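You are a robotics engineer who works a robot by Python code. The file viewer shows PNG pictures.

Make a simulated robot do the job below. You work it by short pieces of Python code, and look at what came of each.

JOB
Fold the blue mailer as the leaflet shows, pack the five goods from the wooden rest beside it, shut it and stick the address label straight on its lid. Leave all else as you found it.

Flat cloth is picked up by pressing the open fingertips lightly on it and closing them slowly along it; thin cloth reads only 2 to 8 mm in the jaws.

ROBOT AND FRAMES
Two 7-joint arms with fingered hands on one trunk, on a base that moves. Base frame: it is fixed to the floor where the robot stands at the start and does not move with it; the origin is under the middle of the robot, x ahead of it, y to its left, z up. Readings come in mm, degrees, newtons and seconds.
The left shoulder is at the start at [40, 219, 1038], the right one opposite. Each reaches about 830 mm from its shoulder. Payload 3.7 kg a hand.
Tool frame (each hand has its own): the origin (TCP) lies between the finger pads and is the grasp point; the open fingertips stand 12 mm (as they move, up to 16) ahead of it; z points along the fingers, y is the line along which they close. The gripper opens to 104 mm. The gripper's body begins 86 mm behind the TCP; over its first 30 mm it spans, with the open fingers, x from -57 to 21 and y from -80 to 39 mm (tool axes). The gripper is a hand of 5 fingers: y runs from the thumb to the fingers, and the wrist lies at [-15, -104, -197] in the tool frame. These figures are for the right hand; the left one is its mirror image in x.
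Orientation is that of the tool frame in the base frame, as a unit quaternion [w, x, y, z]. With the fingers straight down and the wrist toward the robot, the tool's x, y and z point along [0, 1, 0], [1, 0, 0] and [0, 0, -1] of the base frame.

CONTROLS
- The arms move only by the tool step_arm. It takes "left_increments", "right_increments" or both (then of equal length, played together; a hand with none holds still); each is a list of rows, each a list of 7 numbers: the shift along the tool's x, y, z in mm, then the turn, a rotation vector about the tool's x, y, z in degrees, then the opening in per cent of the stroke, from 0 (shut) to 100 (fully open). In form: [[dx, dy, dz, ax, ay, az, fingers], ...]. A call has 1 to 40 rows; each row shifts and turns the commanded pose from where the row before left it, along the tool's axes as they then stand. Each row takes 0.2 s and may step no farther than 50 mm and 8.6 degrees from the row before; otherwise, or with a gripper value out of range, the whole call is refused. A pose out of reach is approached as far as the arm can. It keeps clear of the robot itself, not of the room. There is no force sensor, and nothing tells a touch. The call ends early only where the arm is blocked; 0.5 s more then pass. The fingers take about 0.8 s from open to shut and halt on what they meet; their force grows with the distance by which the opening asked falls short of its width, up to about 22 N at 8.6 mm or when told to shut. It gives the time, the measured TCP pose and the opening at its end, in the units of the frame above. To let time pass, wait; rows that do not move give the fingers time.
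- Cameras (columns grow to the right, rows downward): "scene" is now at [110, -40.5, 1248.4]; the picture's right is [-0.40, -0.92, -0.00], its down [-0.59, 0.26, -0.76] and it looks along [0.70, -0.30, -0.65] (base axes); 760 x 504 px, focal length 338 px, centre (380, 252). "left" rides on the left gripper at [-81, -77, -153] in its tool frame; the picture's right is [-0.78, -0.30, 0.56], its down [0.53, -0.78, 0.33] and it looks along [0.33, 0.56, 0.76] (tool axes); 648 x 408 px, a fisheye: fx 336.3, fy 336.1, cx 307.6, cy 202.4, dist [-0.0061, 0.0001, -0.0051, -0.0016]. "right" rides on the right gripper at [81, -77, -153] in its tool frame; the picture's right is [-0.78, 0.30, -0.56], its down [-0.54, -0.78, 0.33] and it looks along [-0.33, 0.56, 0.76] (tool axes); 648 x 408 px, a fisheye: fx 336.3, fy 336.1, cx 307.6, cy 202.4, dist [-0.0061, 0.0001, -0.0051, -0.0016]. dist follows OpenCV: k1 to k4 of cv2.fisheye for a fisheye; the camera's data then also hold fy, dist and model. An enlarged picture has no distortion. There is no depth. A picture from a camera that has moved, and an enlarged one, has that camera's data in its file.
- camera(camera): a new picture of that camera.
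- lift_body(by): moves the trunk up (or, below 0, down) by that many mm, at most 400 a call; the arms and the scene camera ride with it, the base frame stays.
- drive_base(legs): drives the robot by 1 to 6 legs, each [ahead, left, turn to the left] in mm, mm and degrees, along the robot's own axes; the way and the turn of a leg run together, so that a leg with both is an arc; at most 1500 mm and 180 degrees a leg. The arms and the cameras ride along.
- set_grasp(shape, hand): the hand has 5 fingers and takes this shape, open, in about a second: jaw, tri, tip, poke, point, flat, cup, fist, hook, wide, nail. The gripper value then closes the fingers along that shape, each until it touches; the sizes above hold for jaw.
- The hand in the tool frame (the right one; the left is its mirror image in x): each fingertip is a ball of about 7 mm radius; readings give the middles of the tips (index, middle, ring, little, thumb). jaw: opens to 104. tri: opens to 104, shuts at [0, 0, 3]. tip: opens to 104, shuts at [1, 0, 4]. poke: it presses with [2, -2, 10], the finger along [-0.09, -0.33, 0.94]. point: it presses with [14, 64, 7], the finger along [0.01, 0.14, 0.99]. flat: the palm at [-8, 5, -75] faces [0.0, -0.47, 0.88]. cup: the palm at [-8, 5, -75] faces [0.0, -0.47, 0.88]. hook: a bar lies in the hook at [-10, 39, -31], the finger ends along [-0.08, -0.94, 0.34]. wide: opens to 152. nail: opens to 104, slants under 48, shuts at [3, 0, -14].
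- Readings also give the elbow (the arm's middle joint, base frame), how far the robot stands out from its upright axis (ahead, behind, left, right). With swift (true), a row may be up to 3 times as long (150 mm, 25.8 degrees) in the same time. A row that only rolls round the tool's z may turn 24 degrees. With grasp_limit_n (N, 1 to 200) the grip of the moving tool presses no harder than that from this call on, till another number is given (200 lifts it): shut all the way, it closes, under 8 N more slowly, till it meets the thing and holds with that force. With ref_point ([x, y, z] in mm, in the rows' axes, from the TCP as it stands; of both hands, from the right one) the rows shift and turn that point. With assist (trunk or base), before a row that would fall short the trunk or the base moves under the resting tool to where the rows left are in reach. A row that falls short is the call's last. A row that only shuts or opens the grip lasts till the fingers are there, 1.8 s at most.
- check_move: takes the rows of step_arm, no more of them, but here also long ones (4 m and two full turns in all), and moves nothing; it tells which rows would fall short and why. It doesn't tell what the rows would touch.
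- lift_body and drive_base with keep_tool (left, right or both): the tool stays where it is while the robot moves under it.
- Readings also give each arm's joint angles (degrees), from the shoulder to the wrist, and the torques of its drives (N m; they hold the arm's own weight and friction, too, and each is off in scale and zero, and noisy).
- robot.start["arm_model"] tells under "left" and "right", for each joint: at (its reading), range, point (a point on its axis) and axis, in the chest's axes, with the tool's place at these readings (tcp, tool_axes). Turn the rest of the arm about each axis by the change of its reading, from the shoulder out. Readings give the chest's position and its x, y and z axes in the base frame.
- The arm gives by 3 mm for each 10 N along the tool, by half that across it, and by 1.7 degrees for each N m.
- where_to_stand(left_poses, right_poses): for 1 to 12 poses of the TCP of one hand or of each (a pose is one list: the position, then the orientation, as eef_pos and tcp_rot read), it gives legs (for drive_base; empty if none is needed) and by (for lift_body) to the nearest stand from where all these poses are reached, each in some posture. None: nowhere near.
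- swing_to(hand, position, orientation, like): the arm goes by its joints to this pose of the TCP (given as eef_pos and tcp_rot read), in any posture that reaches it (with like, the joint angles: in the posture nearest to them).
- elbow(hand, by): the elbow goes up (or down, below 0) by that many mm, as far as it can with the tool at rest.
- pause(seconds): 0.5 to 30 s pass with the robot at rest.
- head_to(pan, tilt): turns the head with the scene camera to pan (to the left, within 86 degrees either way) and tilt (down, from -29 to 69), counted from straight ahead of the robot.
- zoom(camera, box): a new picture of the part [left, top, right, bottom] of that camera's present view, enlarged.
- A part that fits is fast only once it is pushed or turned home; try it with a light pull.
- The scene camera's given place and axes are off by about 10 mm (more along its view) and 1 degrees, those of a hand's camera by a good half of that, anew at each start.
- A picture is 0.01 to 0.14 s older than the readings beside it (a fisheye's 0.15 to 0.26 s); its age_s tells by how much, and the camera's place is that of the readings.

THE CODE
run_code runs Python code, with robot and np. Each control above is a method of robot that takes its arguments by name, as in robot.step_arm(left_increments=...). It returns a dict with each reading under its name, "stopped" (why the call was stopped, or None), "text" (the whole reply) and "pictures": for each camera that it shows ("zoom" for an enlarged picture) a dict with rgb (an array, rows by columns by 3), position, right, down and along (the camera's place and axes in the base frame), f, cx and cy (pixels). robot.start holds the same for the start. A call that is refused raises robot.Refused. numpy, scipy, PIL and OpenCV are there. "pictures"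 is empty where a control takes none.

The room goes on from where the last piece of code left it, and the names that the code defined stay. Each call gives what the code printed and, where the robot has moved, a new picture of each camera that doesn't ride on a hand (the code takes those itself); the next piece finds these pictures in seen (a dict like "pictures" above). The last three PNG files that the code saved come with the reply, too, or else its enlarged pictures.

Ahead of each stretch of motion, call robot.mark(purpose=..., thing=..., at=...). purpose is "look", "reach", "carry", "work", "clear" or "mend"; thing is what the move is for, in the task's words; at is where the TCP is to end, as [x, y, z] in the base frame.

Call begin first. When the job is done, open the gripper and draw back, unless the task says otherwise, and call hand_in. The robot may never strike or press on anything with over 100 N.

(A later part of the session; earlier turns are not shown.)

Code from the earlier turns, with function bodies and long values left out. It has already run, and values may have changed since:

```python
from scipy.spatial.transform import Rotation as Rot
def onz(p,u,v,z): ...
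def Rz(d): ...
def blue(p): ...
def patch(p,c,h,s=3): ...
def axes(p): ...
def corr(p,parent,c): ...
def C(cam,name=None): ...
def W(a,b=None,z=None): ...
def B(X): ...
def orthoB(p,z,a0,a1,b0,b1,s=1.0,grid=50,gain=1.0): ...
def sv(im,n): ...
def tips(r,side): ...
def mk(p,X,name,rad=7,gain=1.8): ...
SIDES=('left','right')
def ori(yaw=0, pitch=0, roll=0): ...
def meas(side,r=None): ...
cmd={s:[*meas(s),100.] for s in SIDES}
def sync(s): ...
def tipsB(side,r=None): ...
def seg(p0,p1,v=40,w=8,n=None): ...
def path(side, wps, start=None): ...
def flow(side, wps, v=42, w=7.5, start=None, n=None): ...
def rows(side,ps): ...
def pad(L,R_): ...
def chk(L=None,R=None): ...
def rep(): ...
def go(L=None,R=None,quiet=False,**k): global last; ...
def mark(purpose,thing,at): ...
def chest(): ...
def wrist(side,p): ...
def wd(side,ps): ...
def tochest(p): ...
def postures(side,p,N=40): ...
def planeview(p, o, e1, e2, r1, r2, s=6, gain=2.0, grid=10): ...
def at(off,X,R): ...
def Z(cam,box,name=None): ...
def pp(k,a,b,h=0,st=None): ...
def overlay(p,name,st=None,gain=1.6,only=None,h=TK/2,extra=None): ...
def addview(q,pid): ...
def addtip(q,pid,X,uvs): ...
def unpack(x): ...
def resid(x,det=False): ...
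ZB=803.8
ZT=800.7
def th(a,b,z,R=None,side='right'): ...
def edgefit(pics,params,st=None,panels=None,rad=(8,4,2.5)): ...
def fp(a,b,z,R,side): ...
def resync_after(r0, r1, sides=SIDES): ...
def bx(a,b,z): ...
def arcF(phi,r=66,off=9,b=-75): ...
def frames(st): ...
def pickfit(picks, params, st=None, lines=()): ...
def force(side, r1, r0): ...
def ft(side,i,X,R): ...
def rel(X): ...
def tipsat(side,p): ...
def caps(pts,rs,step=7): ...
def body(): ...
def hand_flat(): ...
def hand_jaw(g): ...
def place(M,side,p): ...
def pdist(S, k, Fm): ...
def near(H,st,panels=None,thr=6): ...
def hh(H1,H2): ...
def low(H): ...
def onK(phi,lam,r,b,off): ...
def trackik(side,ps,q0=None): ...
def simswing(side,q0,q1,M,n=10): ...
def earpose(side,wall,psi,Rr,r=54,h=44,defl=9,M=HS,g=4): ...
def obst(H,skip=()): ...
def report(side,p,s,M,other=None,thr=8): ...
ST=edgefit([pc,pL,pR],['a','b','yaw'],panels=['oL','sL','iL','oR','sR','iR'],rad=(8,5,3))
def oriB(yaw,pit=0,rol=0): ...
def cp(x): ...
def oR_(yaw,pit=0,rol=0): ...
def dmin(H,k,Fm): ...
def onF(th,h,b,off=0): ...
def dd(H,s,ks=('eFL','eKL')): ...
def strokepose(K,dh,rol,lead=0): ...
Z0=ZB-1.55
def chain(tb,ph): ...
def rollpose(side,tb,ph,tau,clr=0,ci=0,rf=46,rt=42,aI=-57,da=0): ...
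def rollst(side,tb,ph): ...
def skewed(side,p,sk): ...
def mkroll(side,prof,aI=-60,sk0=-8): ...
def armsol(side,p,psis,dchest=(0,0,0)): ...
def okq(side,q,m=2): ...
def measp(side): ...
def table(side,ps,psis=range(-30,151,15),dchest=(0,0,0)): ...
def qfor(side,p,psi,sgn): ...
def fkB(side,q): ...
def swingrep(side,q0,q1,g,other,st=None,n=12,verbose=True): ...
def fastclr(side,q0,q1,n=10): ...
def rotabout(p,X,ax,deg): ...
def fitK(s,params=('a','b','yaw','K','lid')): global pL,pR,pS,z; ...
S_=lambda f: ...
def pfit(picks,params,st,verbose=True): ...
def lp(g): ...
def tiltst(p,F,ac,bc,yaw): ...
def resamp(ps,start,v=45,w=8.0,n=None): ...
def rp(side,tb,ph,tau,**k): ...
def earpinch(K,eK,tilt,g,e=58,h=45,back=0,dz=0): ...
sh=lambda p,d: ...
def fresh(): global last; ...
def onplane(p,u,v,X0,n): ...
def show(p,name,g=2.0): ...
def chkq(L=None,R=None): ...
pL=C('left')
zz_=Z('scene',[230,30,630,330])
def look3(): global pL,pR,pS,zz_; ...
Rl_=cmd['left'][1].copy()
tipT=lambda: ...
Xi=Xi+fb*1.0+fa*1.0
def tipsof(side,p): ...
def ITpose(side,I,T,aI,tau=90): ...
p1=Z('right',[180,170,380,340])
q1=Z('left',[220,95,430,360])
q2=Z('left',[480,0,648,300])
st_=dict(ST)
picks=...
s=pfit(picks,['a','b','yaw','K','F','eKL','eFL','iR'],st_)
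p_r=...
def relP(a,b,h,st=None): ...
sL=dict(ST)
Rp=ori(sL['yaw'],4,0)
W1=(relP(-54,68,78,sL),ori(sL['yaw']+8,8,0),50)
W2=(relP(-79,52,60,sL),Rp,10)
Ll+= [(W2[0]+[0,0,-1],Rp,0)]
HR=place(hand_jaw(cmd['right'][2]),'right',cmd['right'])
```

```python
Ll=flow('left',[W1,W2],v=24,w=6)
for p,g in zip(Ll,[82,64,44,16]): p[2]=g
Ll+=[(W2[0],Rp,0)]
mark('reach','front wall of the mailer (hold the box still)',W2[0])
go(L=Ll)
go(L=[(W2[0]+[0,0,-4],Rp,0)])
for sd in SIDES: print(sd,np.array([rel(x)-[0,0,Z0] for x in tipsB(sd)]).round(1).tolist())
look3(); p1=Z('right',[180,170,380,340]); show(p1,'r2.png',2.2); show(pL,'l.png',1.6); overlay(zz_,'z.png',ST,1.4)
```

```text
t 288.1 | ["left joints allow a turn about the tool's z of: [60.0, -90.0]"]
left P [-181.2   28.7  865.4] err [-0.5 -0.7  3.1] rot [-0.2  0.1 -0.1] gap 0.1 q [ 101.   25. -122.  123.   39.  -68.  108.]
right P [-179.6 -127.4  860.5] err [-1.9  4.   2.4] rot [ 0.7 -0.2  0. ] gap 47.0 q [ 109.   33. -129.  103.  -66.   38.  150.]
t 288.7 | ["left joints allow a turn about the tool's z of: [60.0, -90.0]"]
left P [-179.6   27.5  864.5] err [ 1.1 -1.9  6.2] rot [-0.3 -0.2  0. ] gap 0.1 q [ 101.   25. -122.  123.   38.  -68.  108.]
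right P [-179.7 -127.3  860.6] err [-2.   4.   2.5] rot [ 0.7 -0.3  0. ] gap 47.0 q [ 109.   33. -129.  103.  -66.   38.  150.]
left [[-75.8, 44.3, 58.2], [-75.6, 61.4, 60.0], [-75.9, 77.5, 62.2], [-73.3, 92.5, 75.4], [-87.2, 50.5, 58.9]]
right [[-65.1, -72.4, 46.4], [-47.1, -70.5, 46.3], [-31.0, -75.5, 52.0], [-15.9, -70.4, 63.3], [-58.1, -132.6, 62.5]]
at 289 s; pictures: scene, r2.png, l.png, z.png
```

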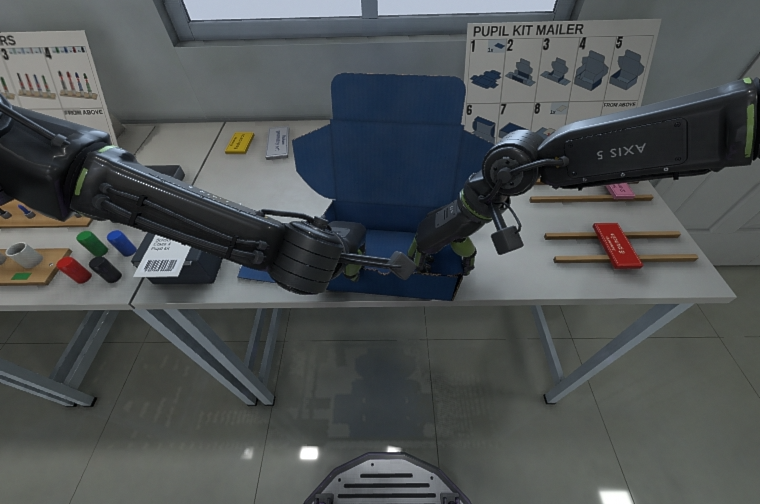

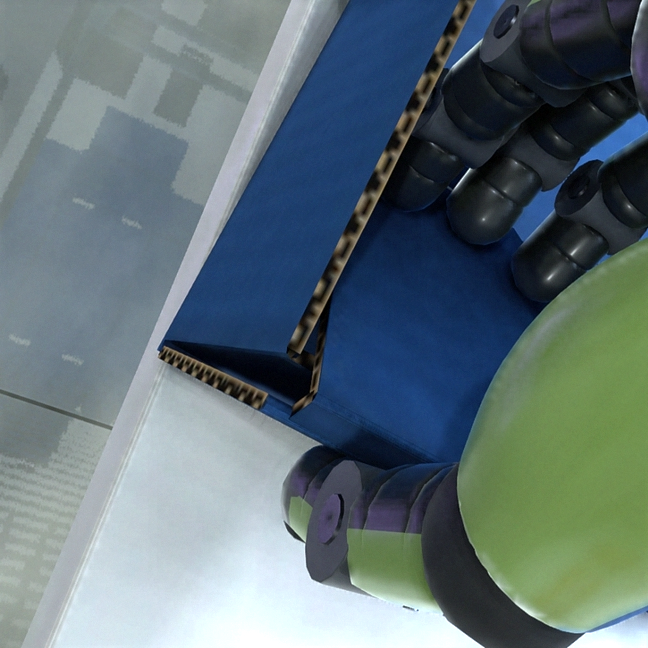

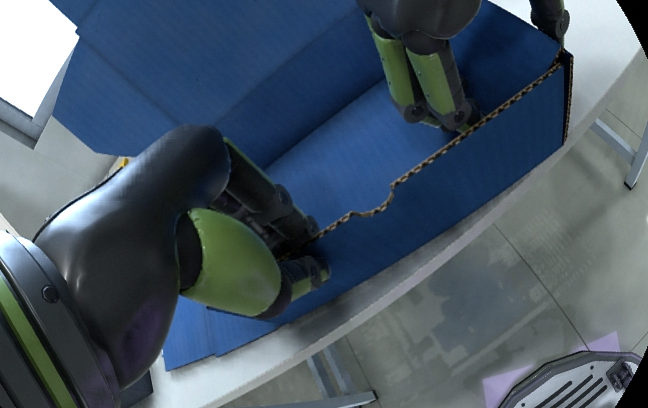

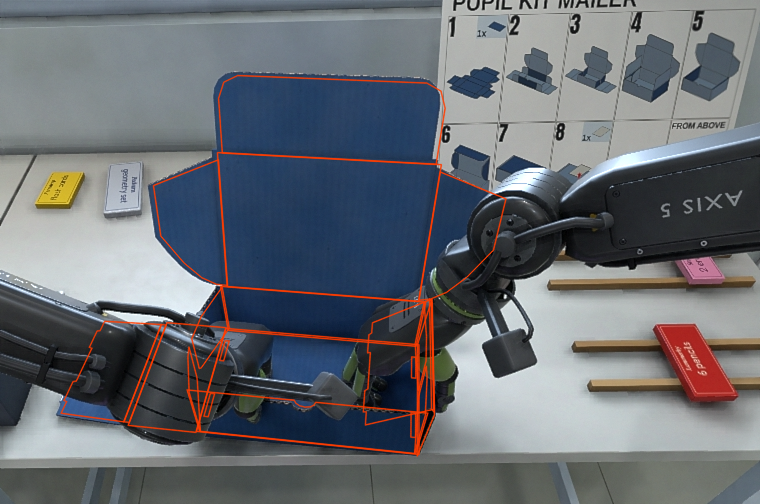

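```python
ST.update(b=-32.0)
print(tipsof('right',cmd['right']))
seq=[((78.5,44.5),(133.8,60.5)),((80.5,40),(130.8,59)),((85,37.5),(129.2,57)),((89.5,36),(128.8,54.5)),((94,35),(128.8,52)),((98.5,34.5),(128.8,49.5))]
Rr=[ITpose('right',I,T,-62) for I,T in seq]
print([round(p[2]) for p in Rr]); print(chkq(R=Rr))
print([np.degrees(Rot.from_matrix(p[1]@cmd['right'][1].T).magnitude()).round(0) for p in Rr])
t=robot.check_move(right_increments=rows('right',Rr))['text']; print(t[:600])
HL=place(hand_jaw(0),'left',cmd['left'])
st_=dict(ST); st_.update(oR=90,sR=68,iR=94)
for p in Rr[2:]:
    H=place(hand_jaw(p[2]),'right',p); print(hh(H,HL),near(H,st_,['oR','sR','F','K','lid','dR','base'],thr=4))
am=robot.start['arm_model']['right']; print(am if not isinstance(am,dict) else {k:(v if k!='joints' else [j['range'] for j in v]) for k,v in am.items()})
```

```text
(array([-61.4, -79.8,  45. ]), array([ -55.1, -137.8,   61. ]))
[41, 37, 32, 27, 22, 18]
check 6 : every row is in reach
[np.float64(1.0), np.float64(5.0), np.float64(8.0), np.float64(9.0), np.float64(10.0), np.float64(10.0)]
every row is in reach
right fingertips at the last pose, as now bent (base frame): [[428.0, -503.0, 832.0], [446.0, -506.0, 831.0], [460.0, -514.0, 838.0], [477.0, -512.0, 848.0], [420.0, -559.0, 859.0]]
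(34, 'cam', 'cam') [(-5.5, 'oR', 'thumb', [-56, -198], 'out'), (-4.4, 'sR', 'thumb', [-56, -202], 'out')]
(32, 'cam', 'cam') [(-6.1, 'oR', 'thumb', [-56, -202], 'out'), (-6.1, 'sR', 'thumb', [-56, -202], 'out')]
(32, 'cam', 'cam') [(-6.5, 'oR', 'thumb', [-56, -202], 'out'), (-6.5, 'sR', 'thumb', [-56, -202], 'out')]
(33, 'cam', 'cam') [(-5.9, 'oR', 'thumb', [-56, -200], 'out'), (-5.6, 'sR', 'thumb', [-56, -202], 'out')]
{'at': [13.54, 115.49, 22.06, 112.69, 110.42, -78.15, 30.52], 'range': [[-66.0, 170.0], [-23.0, 147.0], [-147.0, 147.0], [2.0, 144.0], [-164.0, 164.0], [-115.0, 115.0], [-172.0, 172.0]], 'point': [[38.8, -148.8, 0.9], [38.8, -217.3, 1.0], [29.2, -303.1, 41.0], [23.1, -500.2, 145.1], [102.2, -468.9, 189.3], [260.8, -369.8, 257.6], [293.9, -369.9, 213.7]], 'axis': [[0.0, -1.0, 0.0018], [-0.9719, -0.0004, -0.2353], [-0.1013, -0.9019, 0.4199], [-0.5619, 0.4001, 0.724], [0.7965, 0.4979, 0.343], [0.4052, -0.8607, 0.3083], [0.6028, -0.002, -0.7979]], 'slides': [False, False, False, False, False, False, False], 'tcp': [365.5, -355.3, 60.4], 'tool_axes': [[0.0, 1.0, -0.0025], [1.0, 0.0, 0.0013], [0.0013, -0.0025, -1.0]]}
at 289 s; pictures: scene
```

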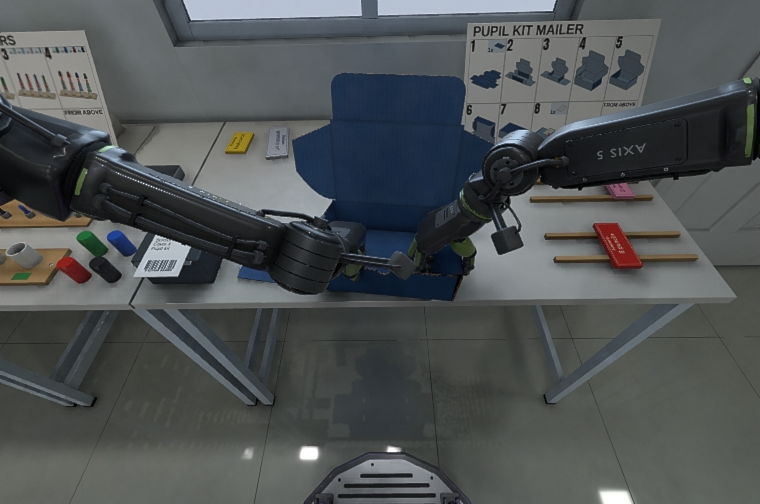

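```python
seq=[((78.5,44.5),(133.8,60.5)),((80.5,40),(131.2,59)),((85,37.5),(130,57)),((89.5,36),(130,54.5)),((94,35),(130,52)),((98.5,34.5),(130,49.5))]
Rr=[ITpose('right',I,T,-62) for I,T in seq]
mark('work','right inner panel of the mailer',Rr[-1][0])
go(R=Rr)
def tt():
    for sd in SIDES: print(sd,np.array([rel(x)-[0,0,Z0] for x in tipsB(sd)]).round(1).tolist())
tt()
look3(); p1=Z('right',[180,170,380,340]); show(p1,'r2.png',2.2); q2=Z('left',[400,0,620,170]); show(q2,'l.png',2.2); overlay(zz_,'z.png',ST,1.4)
```

```text
t 290.4 | ["right joints allow a turn about the tool's z of: [10.0, -140.0]"]
left P [-180.2   29.9  864.7] err [0.6 0.4 6.4] rot [-0.1 -0.1  0.2] gap 0.1 q [ 101.   25. -122.  123.   38.  -68.  108.]
right P [-181.  -139.1  851. ] err [-1.9 -2.8  4.1] rot [ 0.  -0.1 -0.1] gap 23.2 q [ 110.   26. -133.  100.  -69.   43.  157.]
left [[-76.5, 45.3, 58.4], [-76.5, 62.7, 58.3], [-76.6, 78.5, 62.5], [-74.1, 93.4, 75.8], [-87.9, 51.5, 59.1]]
right [[-62.8, -105.1, 42.1], [-47.2, -102.6, 39.9], [-31.3, -99.2, 41.6], [-14.8, -92.8, 51.7], [-56.5, -126.8, 52.7]]
at 290 s; pictures: scene, r2.png, l.png, z.png
```

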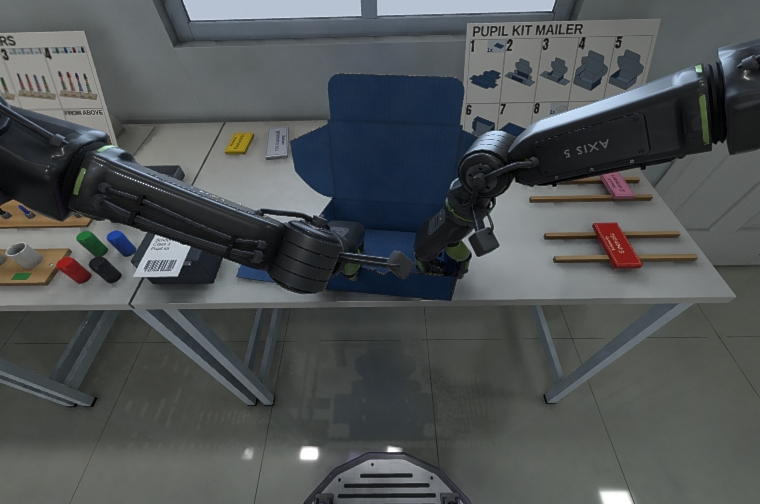

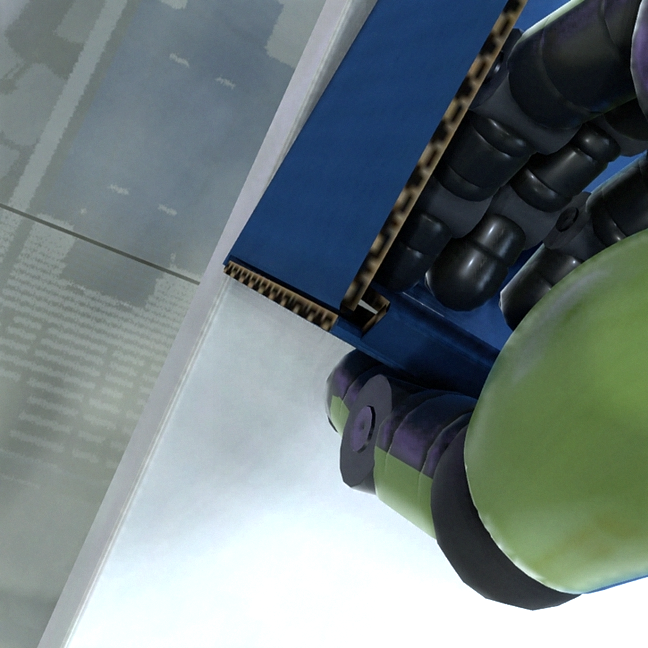

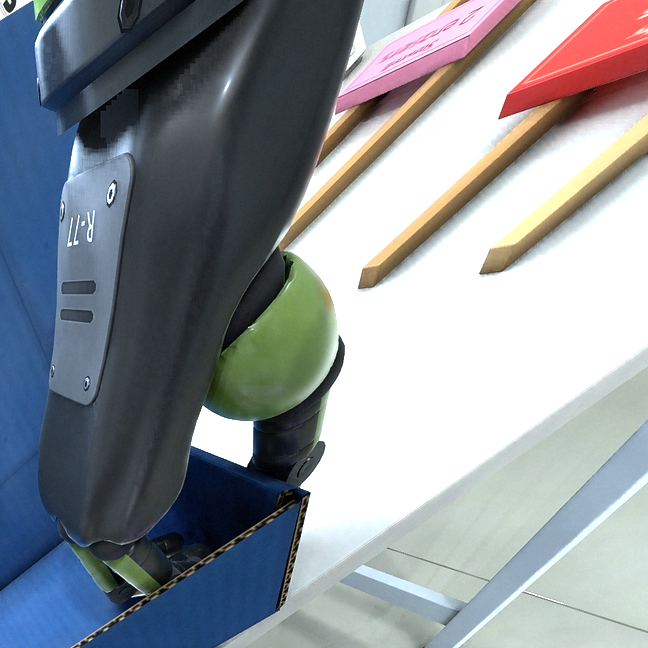

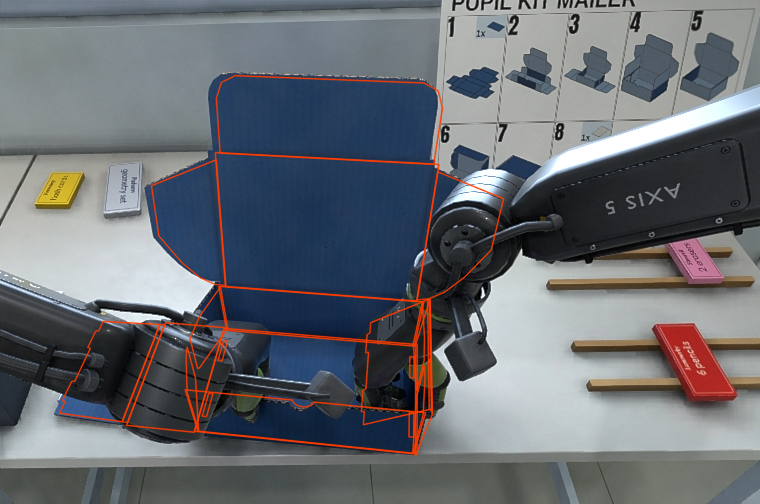

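```python
p=cmd['right']
go(R=[(p[0]+[0,1,-1],p[1],12),(p[0]+[0,2,-2],p[1],6),(p[0]+[0,2,-2],p[1],0)])
tt()
p1=Z('right',[230,220,350,310]); show(p1,'r2.png',2.6); q2=Z('left',[400,30,580,150]); show(q2,'l.png',3.2); zq=Z('scene',[400,220,490,305]); show(zq,'z.png',2.5)
```

```text
t 291.4 | ["right joints allow a turn about the tool's z of: [10.0, -140.0]"]
left P [-177.9   29.6  864. ] err [2.8 0.1 5.7] rot [-0.1 -0.1  0.1] gap 0.1 q [ 101.   25. -122.  123.   38.  -68.  108.]
right P [-181.5 -138.   847.9] err [-2.4 -3.8  3. ] rot [ 0.2 -0.3 -0.2] gap 18.9 q [ 110.   26. -133.  100.  -69.   42.  157.]
left [[-74.1, 45.7, 58.0], [-74.3, 62.7, 57.6], [-74.3, 79.0, 62.7], [-71.8, 93.4, 75.1], [-85.6, 51.5, 58.4]]
right [[-63.1, -106.6, 40.7], [-48.0, -103.3, 39.8], [-31.5, -101.3, 39.5], [-15.8, -94.2, 50.2], [-57.5, -126.5, 49.7]]
at 291 s; pictures: scene, r2.png, l.png, z.png
```

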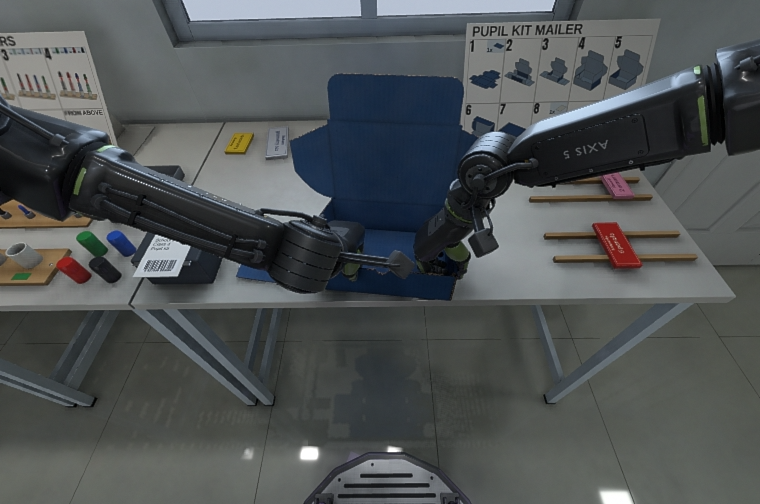

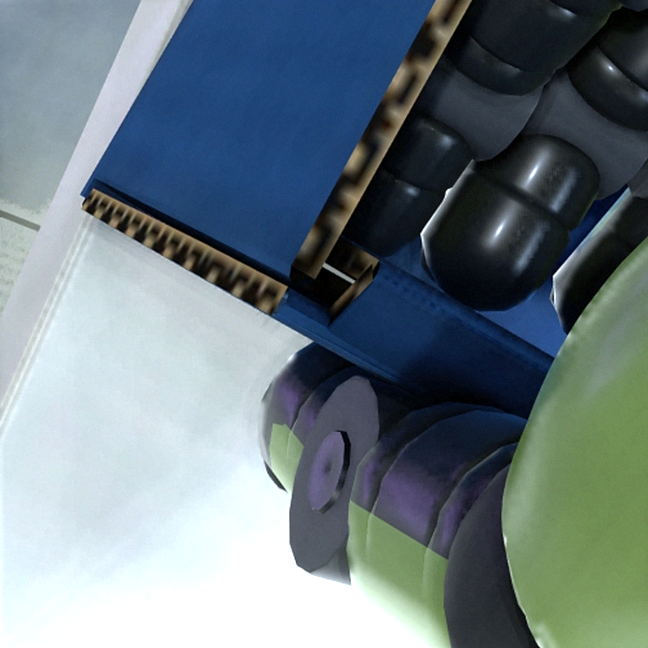

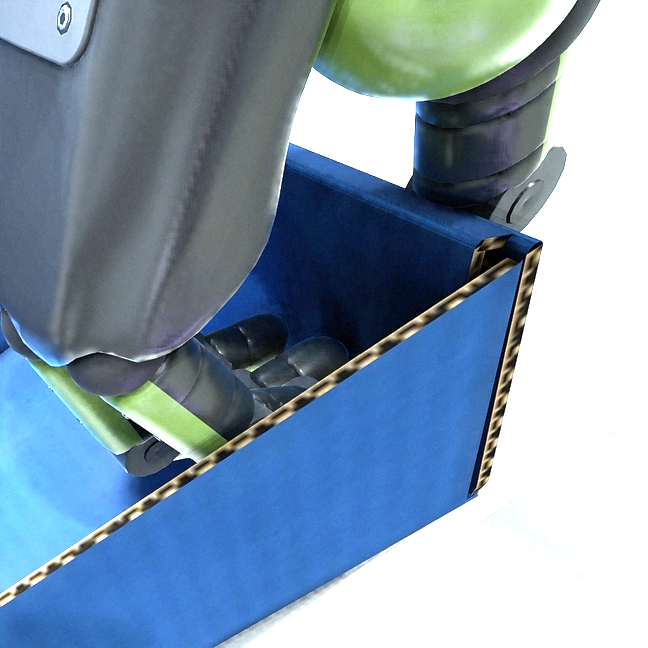

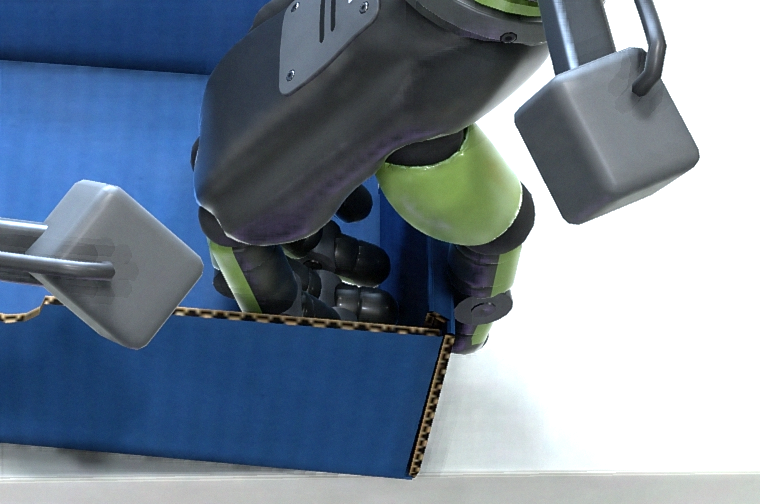

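```python
ST.update(b=-28.5,oR=90,sR=90,iR=90,eFR=90,eKR=90)
print(tipsof('right',cmd['right']))
P1=ITpose('right',(92,44),(135,54),-60); P2=ITpose('right',(78,56),(138,58),-57)
Rr=resamp([P1,P2],cmd['right'],v=15,w=8)
print(len(Rr),chkq(R=Rr))
mark('clear','right wall of the mailer',P2[0])
go(R=Rr); tt()
p1=Z('right',[200,170,400,330]); show(p1,'r2.png',2.6); q2=Z('left',[380,10,580,150]); show(q2,'l.png',3.2); zq=Z('scene',[390,200,500,305]); show(zq,'z.png',2.5)
```

```text
(array([ -61.8, -108.8,   36.4]), array([ -55.8, -122.6,   43.6]))
3 check 3 : every row is in reach
t 293.1 | ["right joints allow a turn about the tool's z of: [20.0, -330.0]"]
left P [-178.2   29.2  863.9] err [ 2.6 -0.2  5.6] rot [-0.2 -0.3  0.1] gap 0.1 q [ 101.   25. -122.  123.   38.  -68.  108.]
right P [-176.9 -127.   865.3] err [-3.4  1.3  3.1] rot [ 0.1 -0.1  0.2] gap 41.7 q [ 102.   44. -122.  104.  -60.   34.  137.]
left [[-73.8, 41.8, 57.9], [-74.0, 58.8, 57.5], [-74.0, 75.2, 62.5], [-71.5, 89.6, 74.9], [-85.4, 47.7, 58.3]]
right [[-60.3, -76.9, 58.5], [-43.1, -77.8, 59.0], [-28.3, -79.5, 63.1], [-12.2, -78.2, 75.1], [-55.2, -133.1, 61.1]]
at 293 s; pictures: scene, r2.png, l.png, z.png
```

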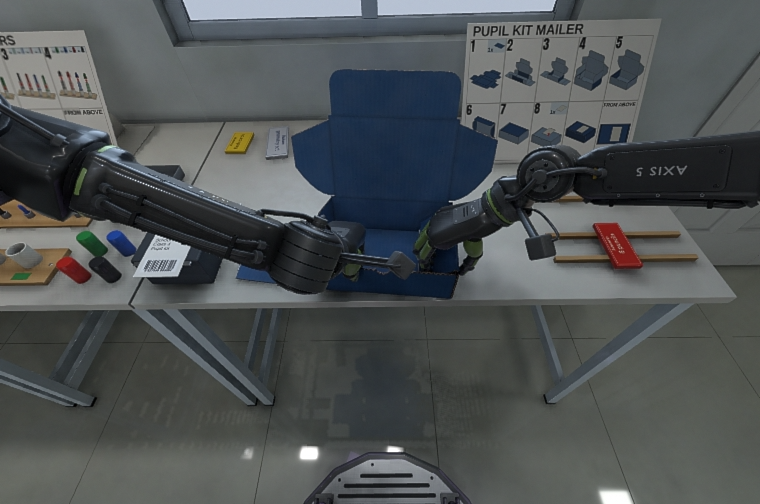

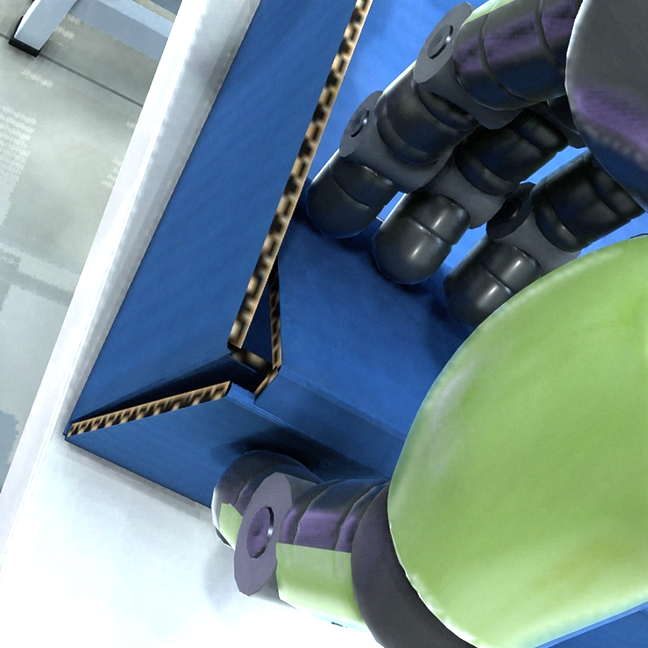

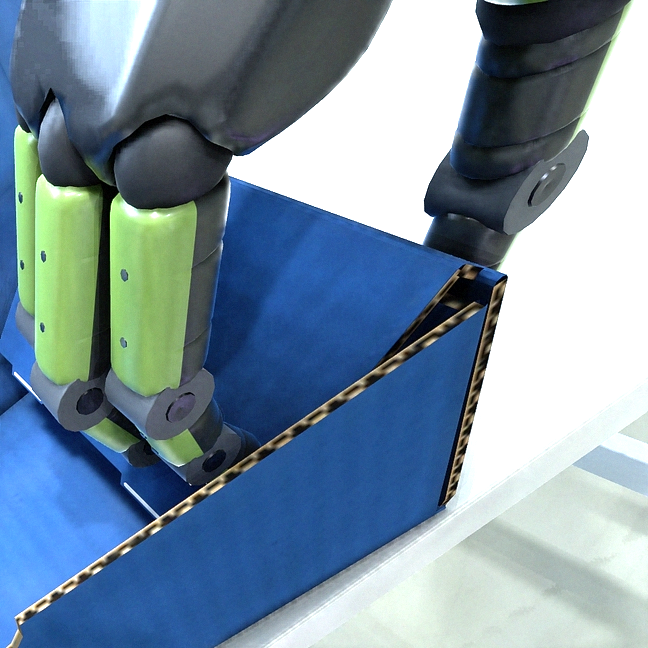

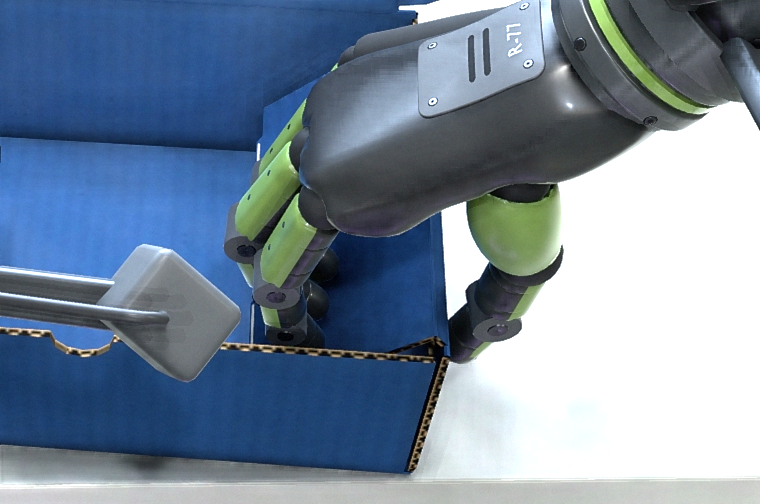

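```python
look3()
st_=dict(ST); st_.update(oR=88,sR=42,iR=92)
pk=[(q2,'F',-157.3,-120.4,481,303),(q2,'oR',-80.5,-202,497,281),(q2,'oR',-80.5,-123.2,450,503),(q2,'sR',-76.4,-202,483,275),(q2,'sR',-76.4,-208.5,464,270),(q2,'F',-157.3,-10.6,18,618),(q2,'iR',-27.4,-288.4,123,484),(q2,'iR',27.4,-288.4,14,374)]
s=pfit(pk,['a','b','oR','sR','iR','dz','F'],st_)
pk2=[(p1,'F',-157.3,-120.4,235,345),(p1,'oR',-80.5,-202,230,387),(p1,'oR',-80.5,-123.2,70,431),(p1,'sR',-76.4,-202,256,392),(p1,'sR',-76.4,-208.5,277,370)]
s2=pfit(pk2,['a','b','oR','sR','dz'],s)
s3=edgefit([zz_,pL],['a','b','yaw','K','lid','rol','pit','dz'],s,panels=['K','lid','tuck','dL','dR','oL','iL','sL','F'])
overlay(zz_,'z.png',s3,1.5); overlay(pL,'l.png',s3,1.8); overlay(q2,'l2.png',s,3)
```

```text
{'a': -103.0, 'b': -31.6, 'oR': 89.1, 'sR': 38.6, 'iR': 80.5, 'dz': -3.0, 'F': 87.8} [  1.  -0.   1.   0.  -1.   2.  -0.  -0.  -0.  -1.  -1.  -2. -13.  -5.   2.   7.]
{'a': -98.1, 'b': -28.8, 'oR': 87.9, 'sR': 34.8, 'dz': -6.3} [-0.  0.  0. -1. -0. -1. -0.  1.  0.  0.]
{'a': -107.6, 'b': -26.6, 'yaw': -6.2, 'K': 83.0, 'lid': -9.8, 'rol': -0.1, 'pit': -0.5, 'dz': 2.6} [130, 39] res 0.42
at 293 s; pictures: z.png, l.png, l2.png
```

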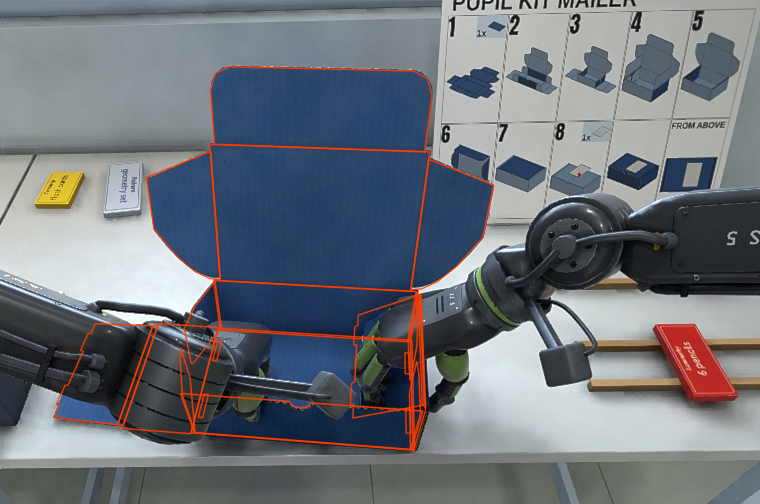

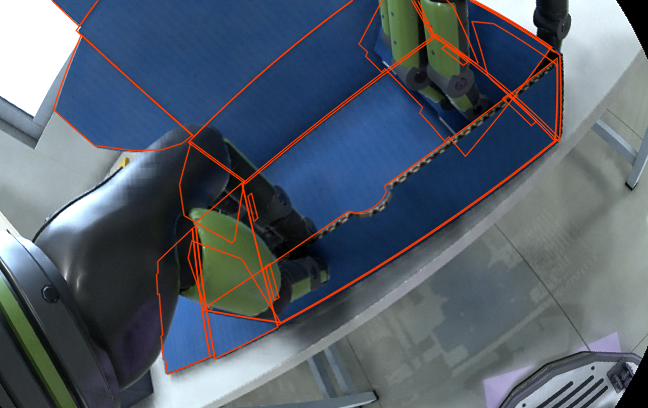

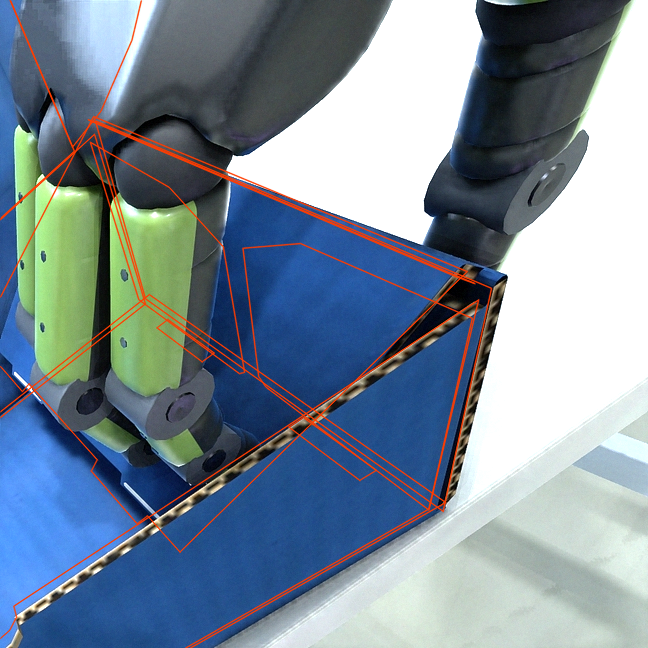

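```python
q1=Z('left',[150,20,420,220]); show(q1,'l1.png',2.8); overlay(q1,'l2.png',s3,2.8,only=['K','base','lid','eKL'])
zq=Z('scene',[300,170,500,310]); show(zq,'z.png',2.5)
```

```text
at 293 s; pictures: l1.png, l2.png, z.png
```

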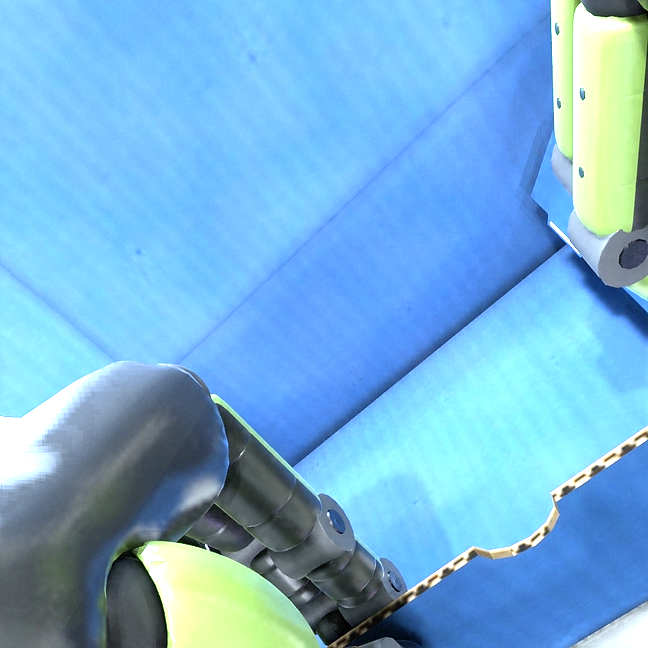

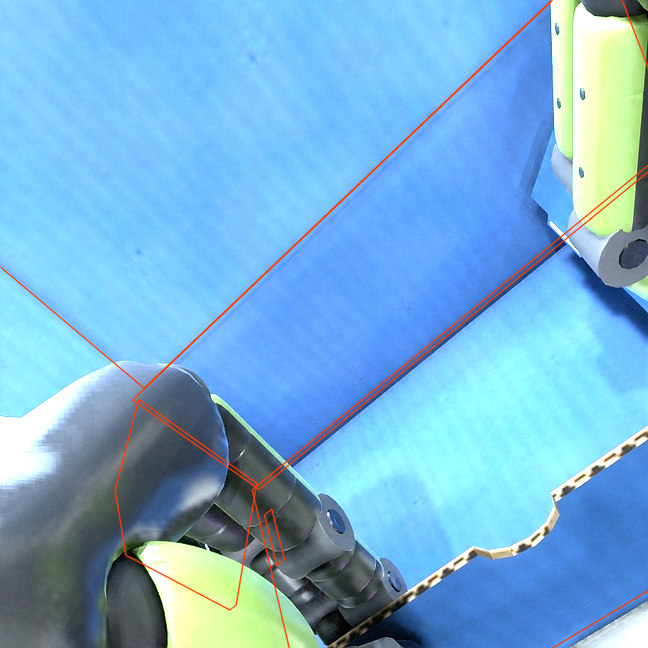

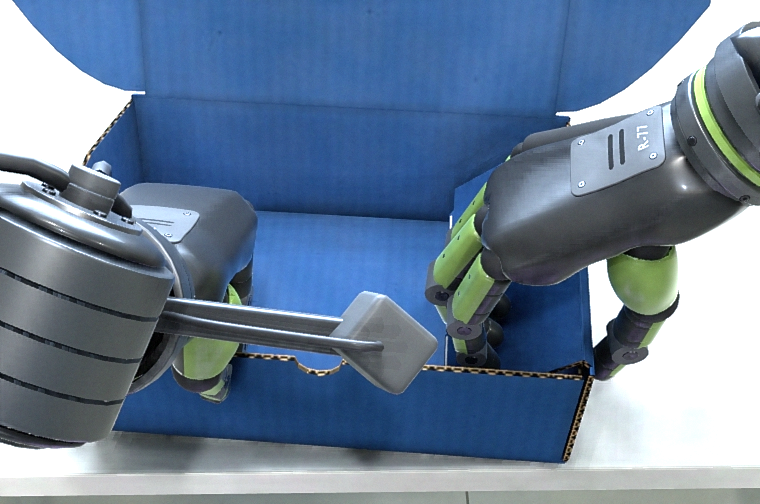

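```python
def Bz(p,u,v,z):
    X=onz(p,u,v,z); return np.array(X)
for p,bot,top,fb_ in [(zq,[(258,211),(447,221)],[(143,95),(557,115)],[(115,432),(560,462)]),(q1,[(295,465),(567,245)],[(180,362),(548,14)],[(560,648),(648,600)])]:
    for nm,pts,z in (('bot',bot,ZB),('top',top,Z0+77),('Fbot',fb_,ZT+1)):
        Xs=[Bz(p,u,v,z) for u,v in pts]
        print(nm,[np.round(x,1).tolist() for x in Xs],[np.round(rel(B(x)),1).tolist() for x in Xs])
```

```text
bot [[602.5, -404.4, 803.8], [576.8, -513.6, 803.8]] [[76.8, 55.7, 803.8], [81.5, -56.4, 803.8]]
top [[630.5, -347.0, 879.2], [577.5, -569.4, 879.2]] [[88.3, 118.5, 879.2], [97.3, -109.9, 879.2]]
Fbot [[461.7, -313.1, 801.7], [409.1, -536.0, 801.7]] [[-83.4, 105.7, 801.7], [-73.9, -123.1, 801.7]]
bot [[611.9, -360.9, 803.8], [572.5, -517.2, 803.8]] [[74.1, 100.1, 803.8], [78.4, -61.0, 803.8]]
top [[621.5, -367.6, 879.2], [576.1, -551.2, 879.2]] [[85.1, 96.3, 879.2], [91.0, -92.8, 879.2]]
Fbot [[443.1, -396.7, 801.7], [434.2, -427.2, 801.7]] [[-78.8, 20.2, 801.7], [-79.2, -11.6, 801.7]]
at 293 s; pictures: none, as the robot has not moved
```

```python
ST.update(a=-106,b=-28.3,yaw=-6.3,K=81,lid=-8,oR=88.5,sR=38,iR=90)
print(tipsof('right',cmd['right']))
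seq=[((82.5,60),(136.5,61)),((86.5,64),(135,64)),((90,68),(133.5,67)),((94,71),(132,69)),((96.5,65),(130.5,65)),((99,57),(130,58))]
Rr=[ITpose('right',I,T,a_) for (I,T),a_ in zip(seq,[-57,-55,-53,-52,-52,-52])]
print([round(p[2]) for p in Rr],chkq(R=Rr))
mark('mend','right inner panel of the mailer',Rr[-1][0])
go(R=Rr); tt()
def views():
    global p1,q2,zq
    p1=Z('right',[200,190,380,330]); show(p1,'r2.png',2.6); q2=Z('left',[440,10,600,130]); show(q2,'l.png',3.2); zq=Z('scene',[300,170,500,310]); show(zq,'z.png',2.5)
views()
```

```text
(array([-61.4, -77.1,  56. ]), array([ -56.8, -137.2,   58. ]))
[37, 32, 27, 22, 18, 15] check 6 : every row is in reach
t 295.1 | ["right joints allow a turn about the tool's z of: [20.0, -320.0]"]
left P [-179.6   28.4  865.4] err [ 1.2 -1.   7.1] rot [-0.3 -0.4  0.2] gap 0.1 q [ 101.   25. -122.  123.   38.  -68.  108.]
right P [-165.8 -137.1  872.2] err [-1.6 -0.4  9.4] rot [ 0.6 -0.2  0.4] gap 23.2 q [ 100.   45. -119.  101.  -57.   38.  130.]
left [[-76.0, 42.1, 60.0], [-76.3, 59.2, 59.0], [-76.0, 75.5, 64.1], [-73.2, 89.9, 76.4], [-88.6, 48.6, 60.2]]
right [[-53.5, -100.6, 68.2], [-36.1, -97.4, 68.3], [-19.3, -100.1, 70.6], [-5.1, -97.7, 82.5], [-48.4, -129.3, 67.9]]
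at 295 s; pictures: scene, r2.png, l.png, z.png
```

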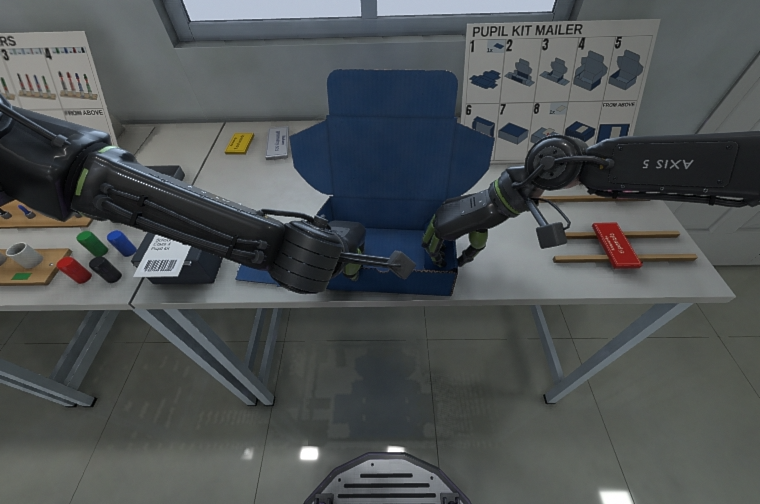

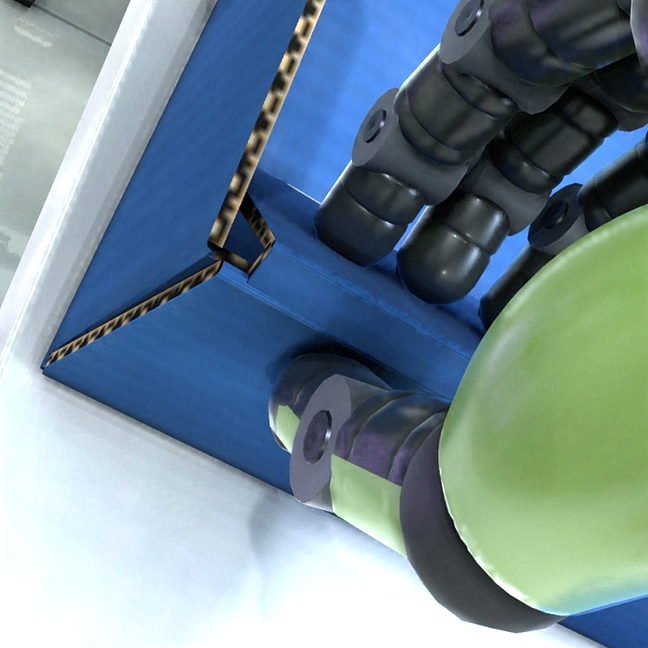

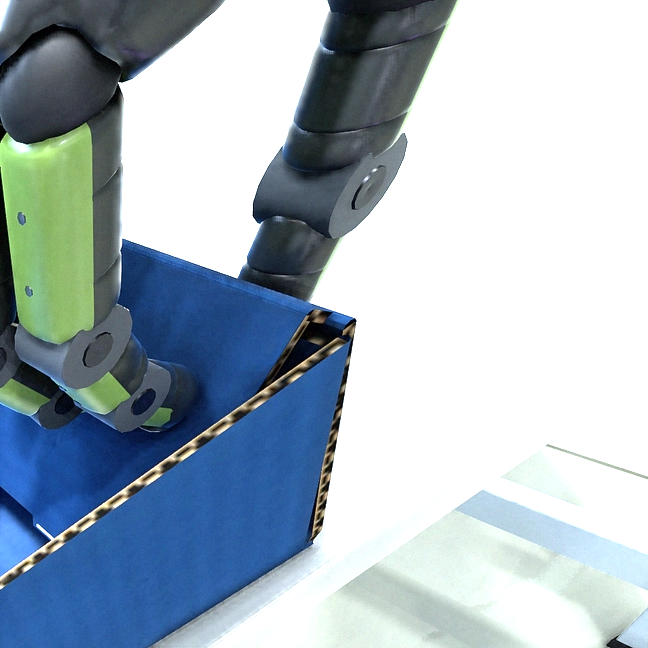

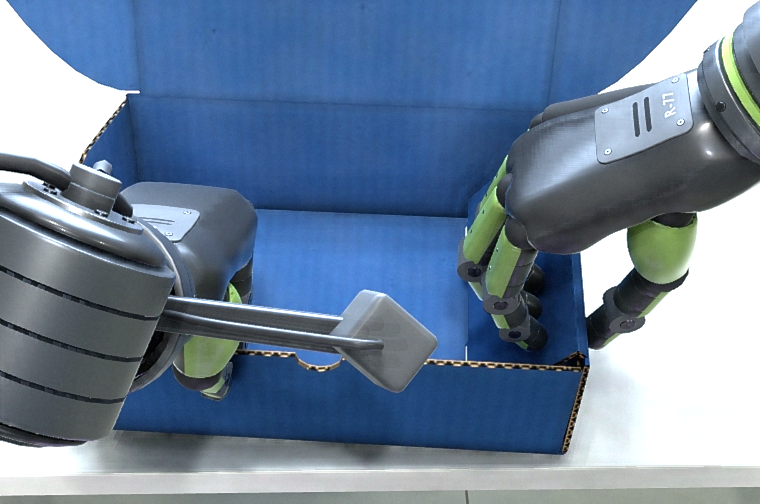

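```python
def fitR(pk,extra=[]):
    st_=dict(ST); return pfit(pk,['a','b','dz','oR','sR','iR']+extra,st_)
pk=[(p1,'F',-157.3,-120.4,215,245),(p1,'oR',-80.5,-202,220,264),(p1,'oR',-80.5,-123.2,47,365),(p1,'sR',-76.4,-202,248,270),(p1,'sR',-76.4,-208.5,270,241),(p1,'iR',-56.8,-288.4,289,184)]
s=fitR(pk)
pk=[(q2,'F',-157.3,-120.4,342,338),(q2,'oR',-80.5,-202,351,323),(q2,'oR',-80.5,-123.2,316,540),(q2,'sR',-76.4,-202,327,317),(q2,'sR',-76.4,-208.5,311,315),(q2,'iR',-27.4,-288.4,36,525)]
s=fitR(pk)
seq=[((101,53),(130,54.5)),((103.5,50),(130,52))]
Rr=[ITpose('right',I,T,-52) for (I,T) in seq]
print([round(p[2]) for p in Rr])
go(R=Rr); tt(); views()
```

```text
{'a': -97.8, 'b': -27.3, 'dz': -4.8, 'oR': 90.9, 'sR': 27.4, 'iR': 115.0} [ 2.  1.  1. -1. -1. -1. -0.  1.  0.  1. -2. -1.]
{'a': -100.7, 'b': -31.0, 'dz': -2.2, 'oR': 90.9, 'sR': 45.0, 'iR': 98.3} [-1. -2. -0.  1.  1.  1.  2.  0. -0.  1. -0. -2.]
[13, 11]
t 296.0 | ["right joints allow a turn about the tool's z of: [20.0, -320.0]"]
left P [-180.3   28.4  864.7] err [ 0.5 -1.   6.4] rot [-0.3 -0.3  0.2] gap 0.1 q [ 101.   25. -122.  122.   38.  -68.  108.]
right P [-164.2 -137.1  871.4] err [ 0.3  1.8 15.2] rot [ 1.1 -0.9  0.1] gap 22.2 q [ 101.   44. -120.  101.  -58.   38.  132.]
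left [[-76.7, 42.0, 59.3], [-77.0, 59.1, 58.3], [-76.4, 74.5, 61.7], [-73.9, 89.8, 75.7], [-89.3, 48.5, 59.5]]
right [[-51.8, -100.4, 66.9], [-34.4, -97.3, 67.1], [-19.8, -100.0, 68.8], [-3.5, -97.4, 81.8], [-46.9, -129.2, 67.5]]
at 296 s; pictures: scene, r2.png, l.png, z.png
```

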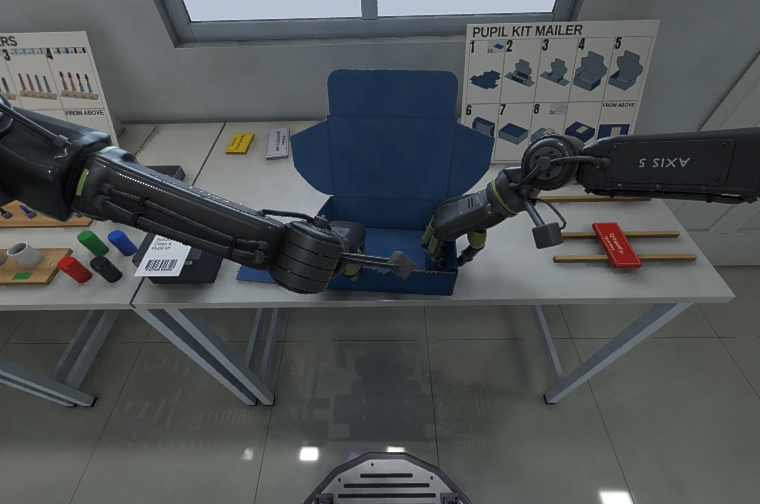

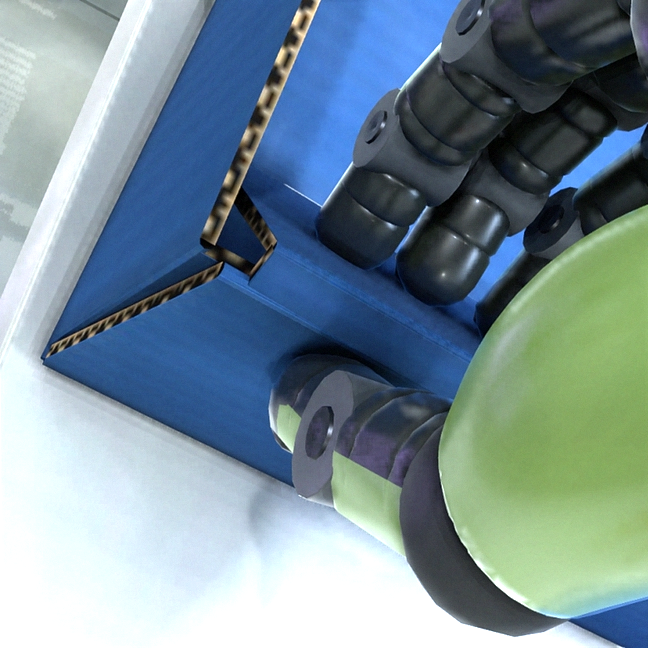

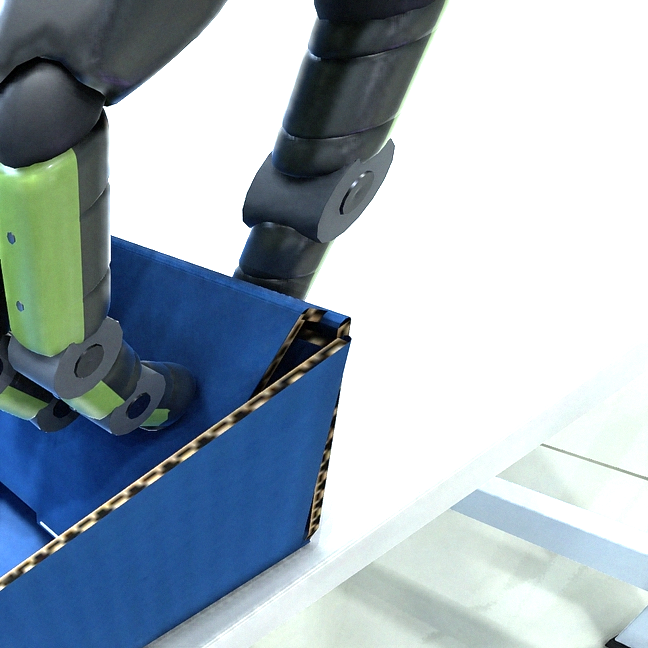

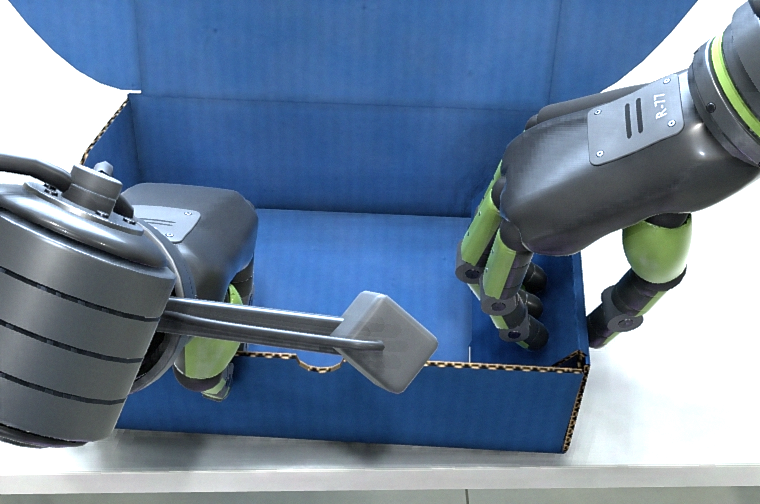

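```python
Rr=[ITpose('right',I,T,-52) for (I,T) in [((100,58),(130,59)),((97.5,64.5),(130.5,65))]]
go(R=Rr); tt()
look3()
st_=dict(ST); st_.update(yaw=-4.5,a=-103,K=81,lid=-8,F=88,iR=98,sR=44,oR=90)
s3=edgefit([zz_,pL],['a','b','yaw','K','lid'],st_,panels=['K','lid','tuck','dL','dR','oL','iL','sL','F'])
overlay(zz_,'z.png',s3,1.5); overlay(pL,'l.png',s3,1.8)
print(Xi, (Rz(7.7)@Rl_).round(3))
```

```text
t 297.1 | ["right joints allow a turn about the tool's z of: [20.0, -320.0]"]
left P [-179.8   28.4  864.6] err [ 1.  -1.   6.3] rot [-0.2 -0.1  0. ] gap 0.1 q [ 101.   25. -122.  123.   38.  -68.  108.]
right P [-164.9 -136.6  872.8] err [-0.7 -0.3  2.8] rot [-0.1 -0.4  0.2] gap 21.6 q [ 100.   46. -118.  101.  -57.   38.  130.]
left [[-76.2, 42.0, 59.2], [-76.5, 59.2, 58.2], [-75.7, 75.0, 63.3], [-73.2, 89.8, 75.6], [-88.8, 48.6, 59.5]]
right [[-53.1, -98.3, 68.8], [-36.1, -97.2, 67.7], [-20.5, -99.5, 70.4], [-4.2, -97.2, 83.4], [-47.3, -128.8, 68.4]]
{'a': -101.9, 'b': -27.1, 'yaw': -4.4, 'K': 82.8, 'lid': -8.8} [129, 38] res 1.12
[-71.5  88.  875.9] [[-0.3  1.   0.1]
 [ 1.   0.3  0. ]
 [-0.   0.1 -1. ]]
at 297 s; pictures: scene, z.png, l.png
```

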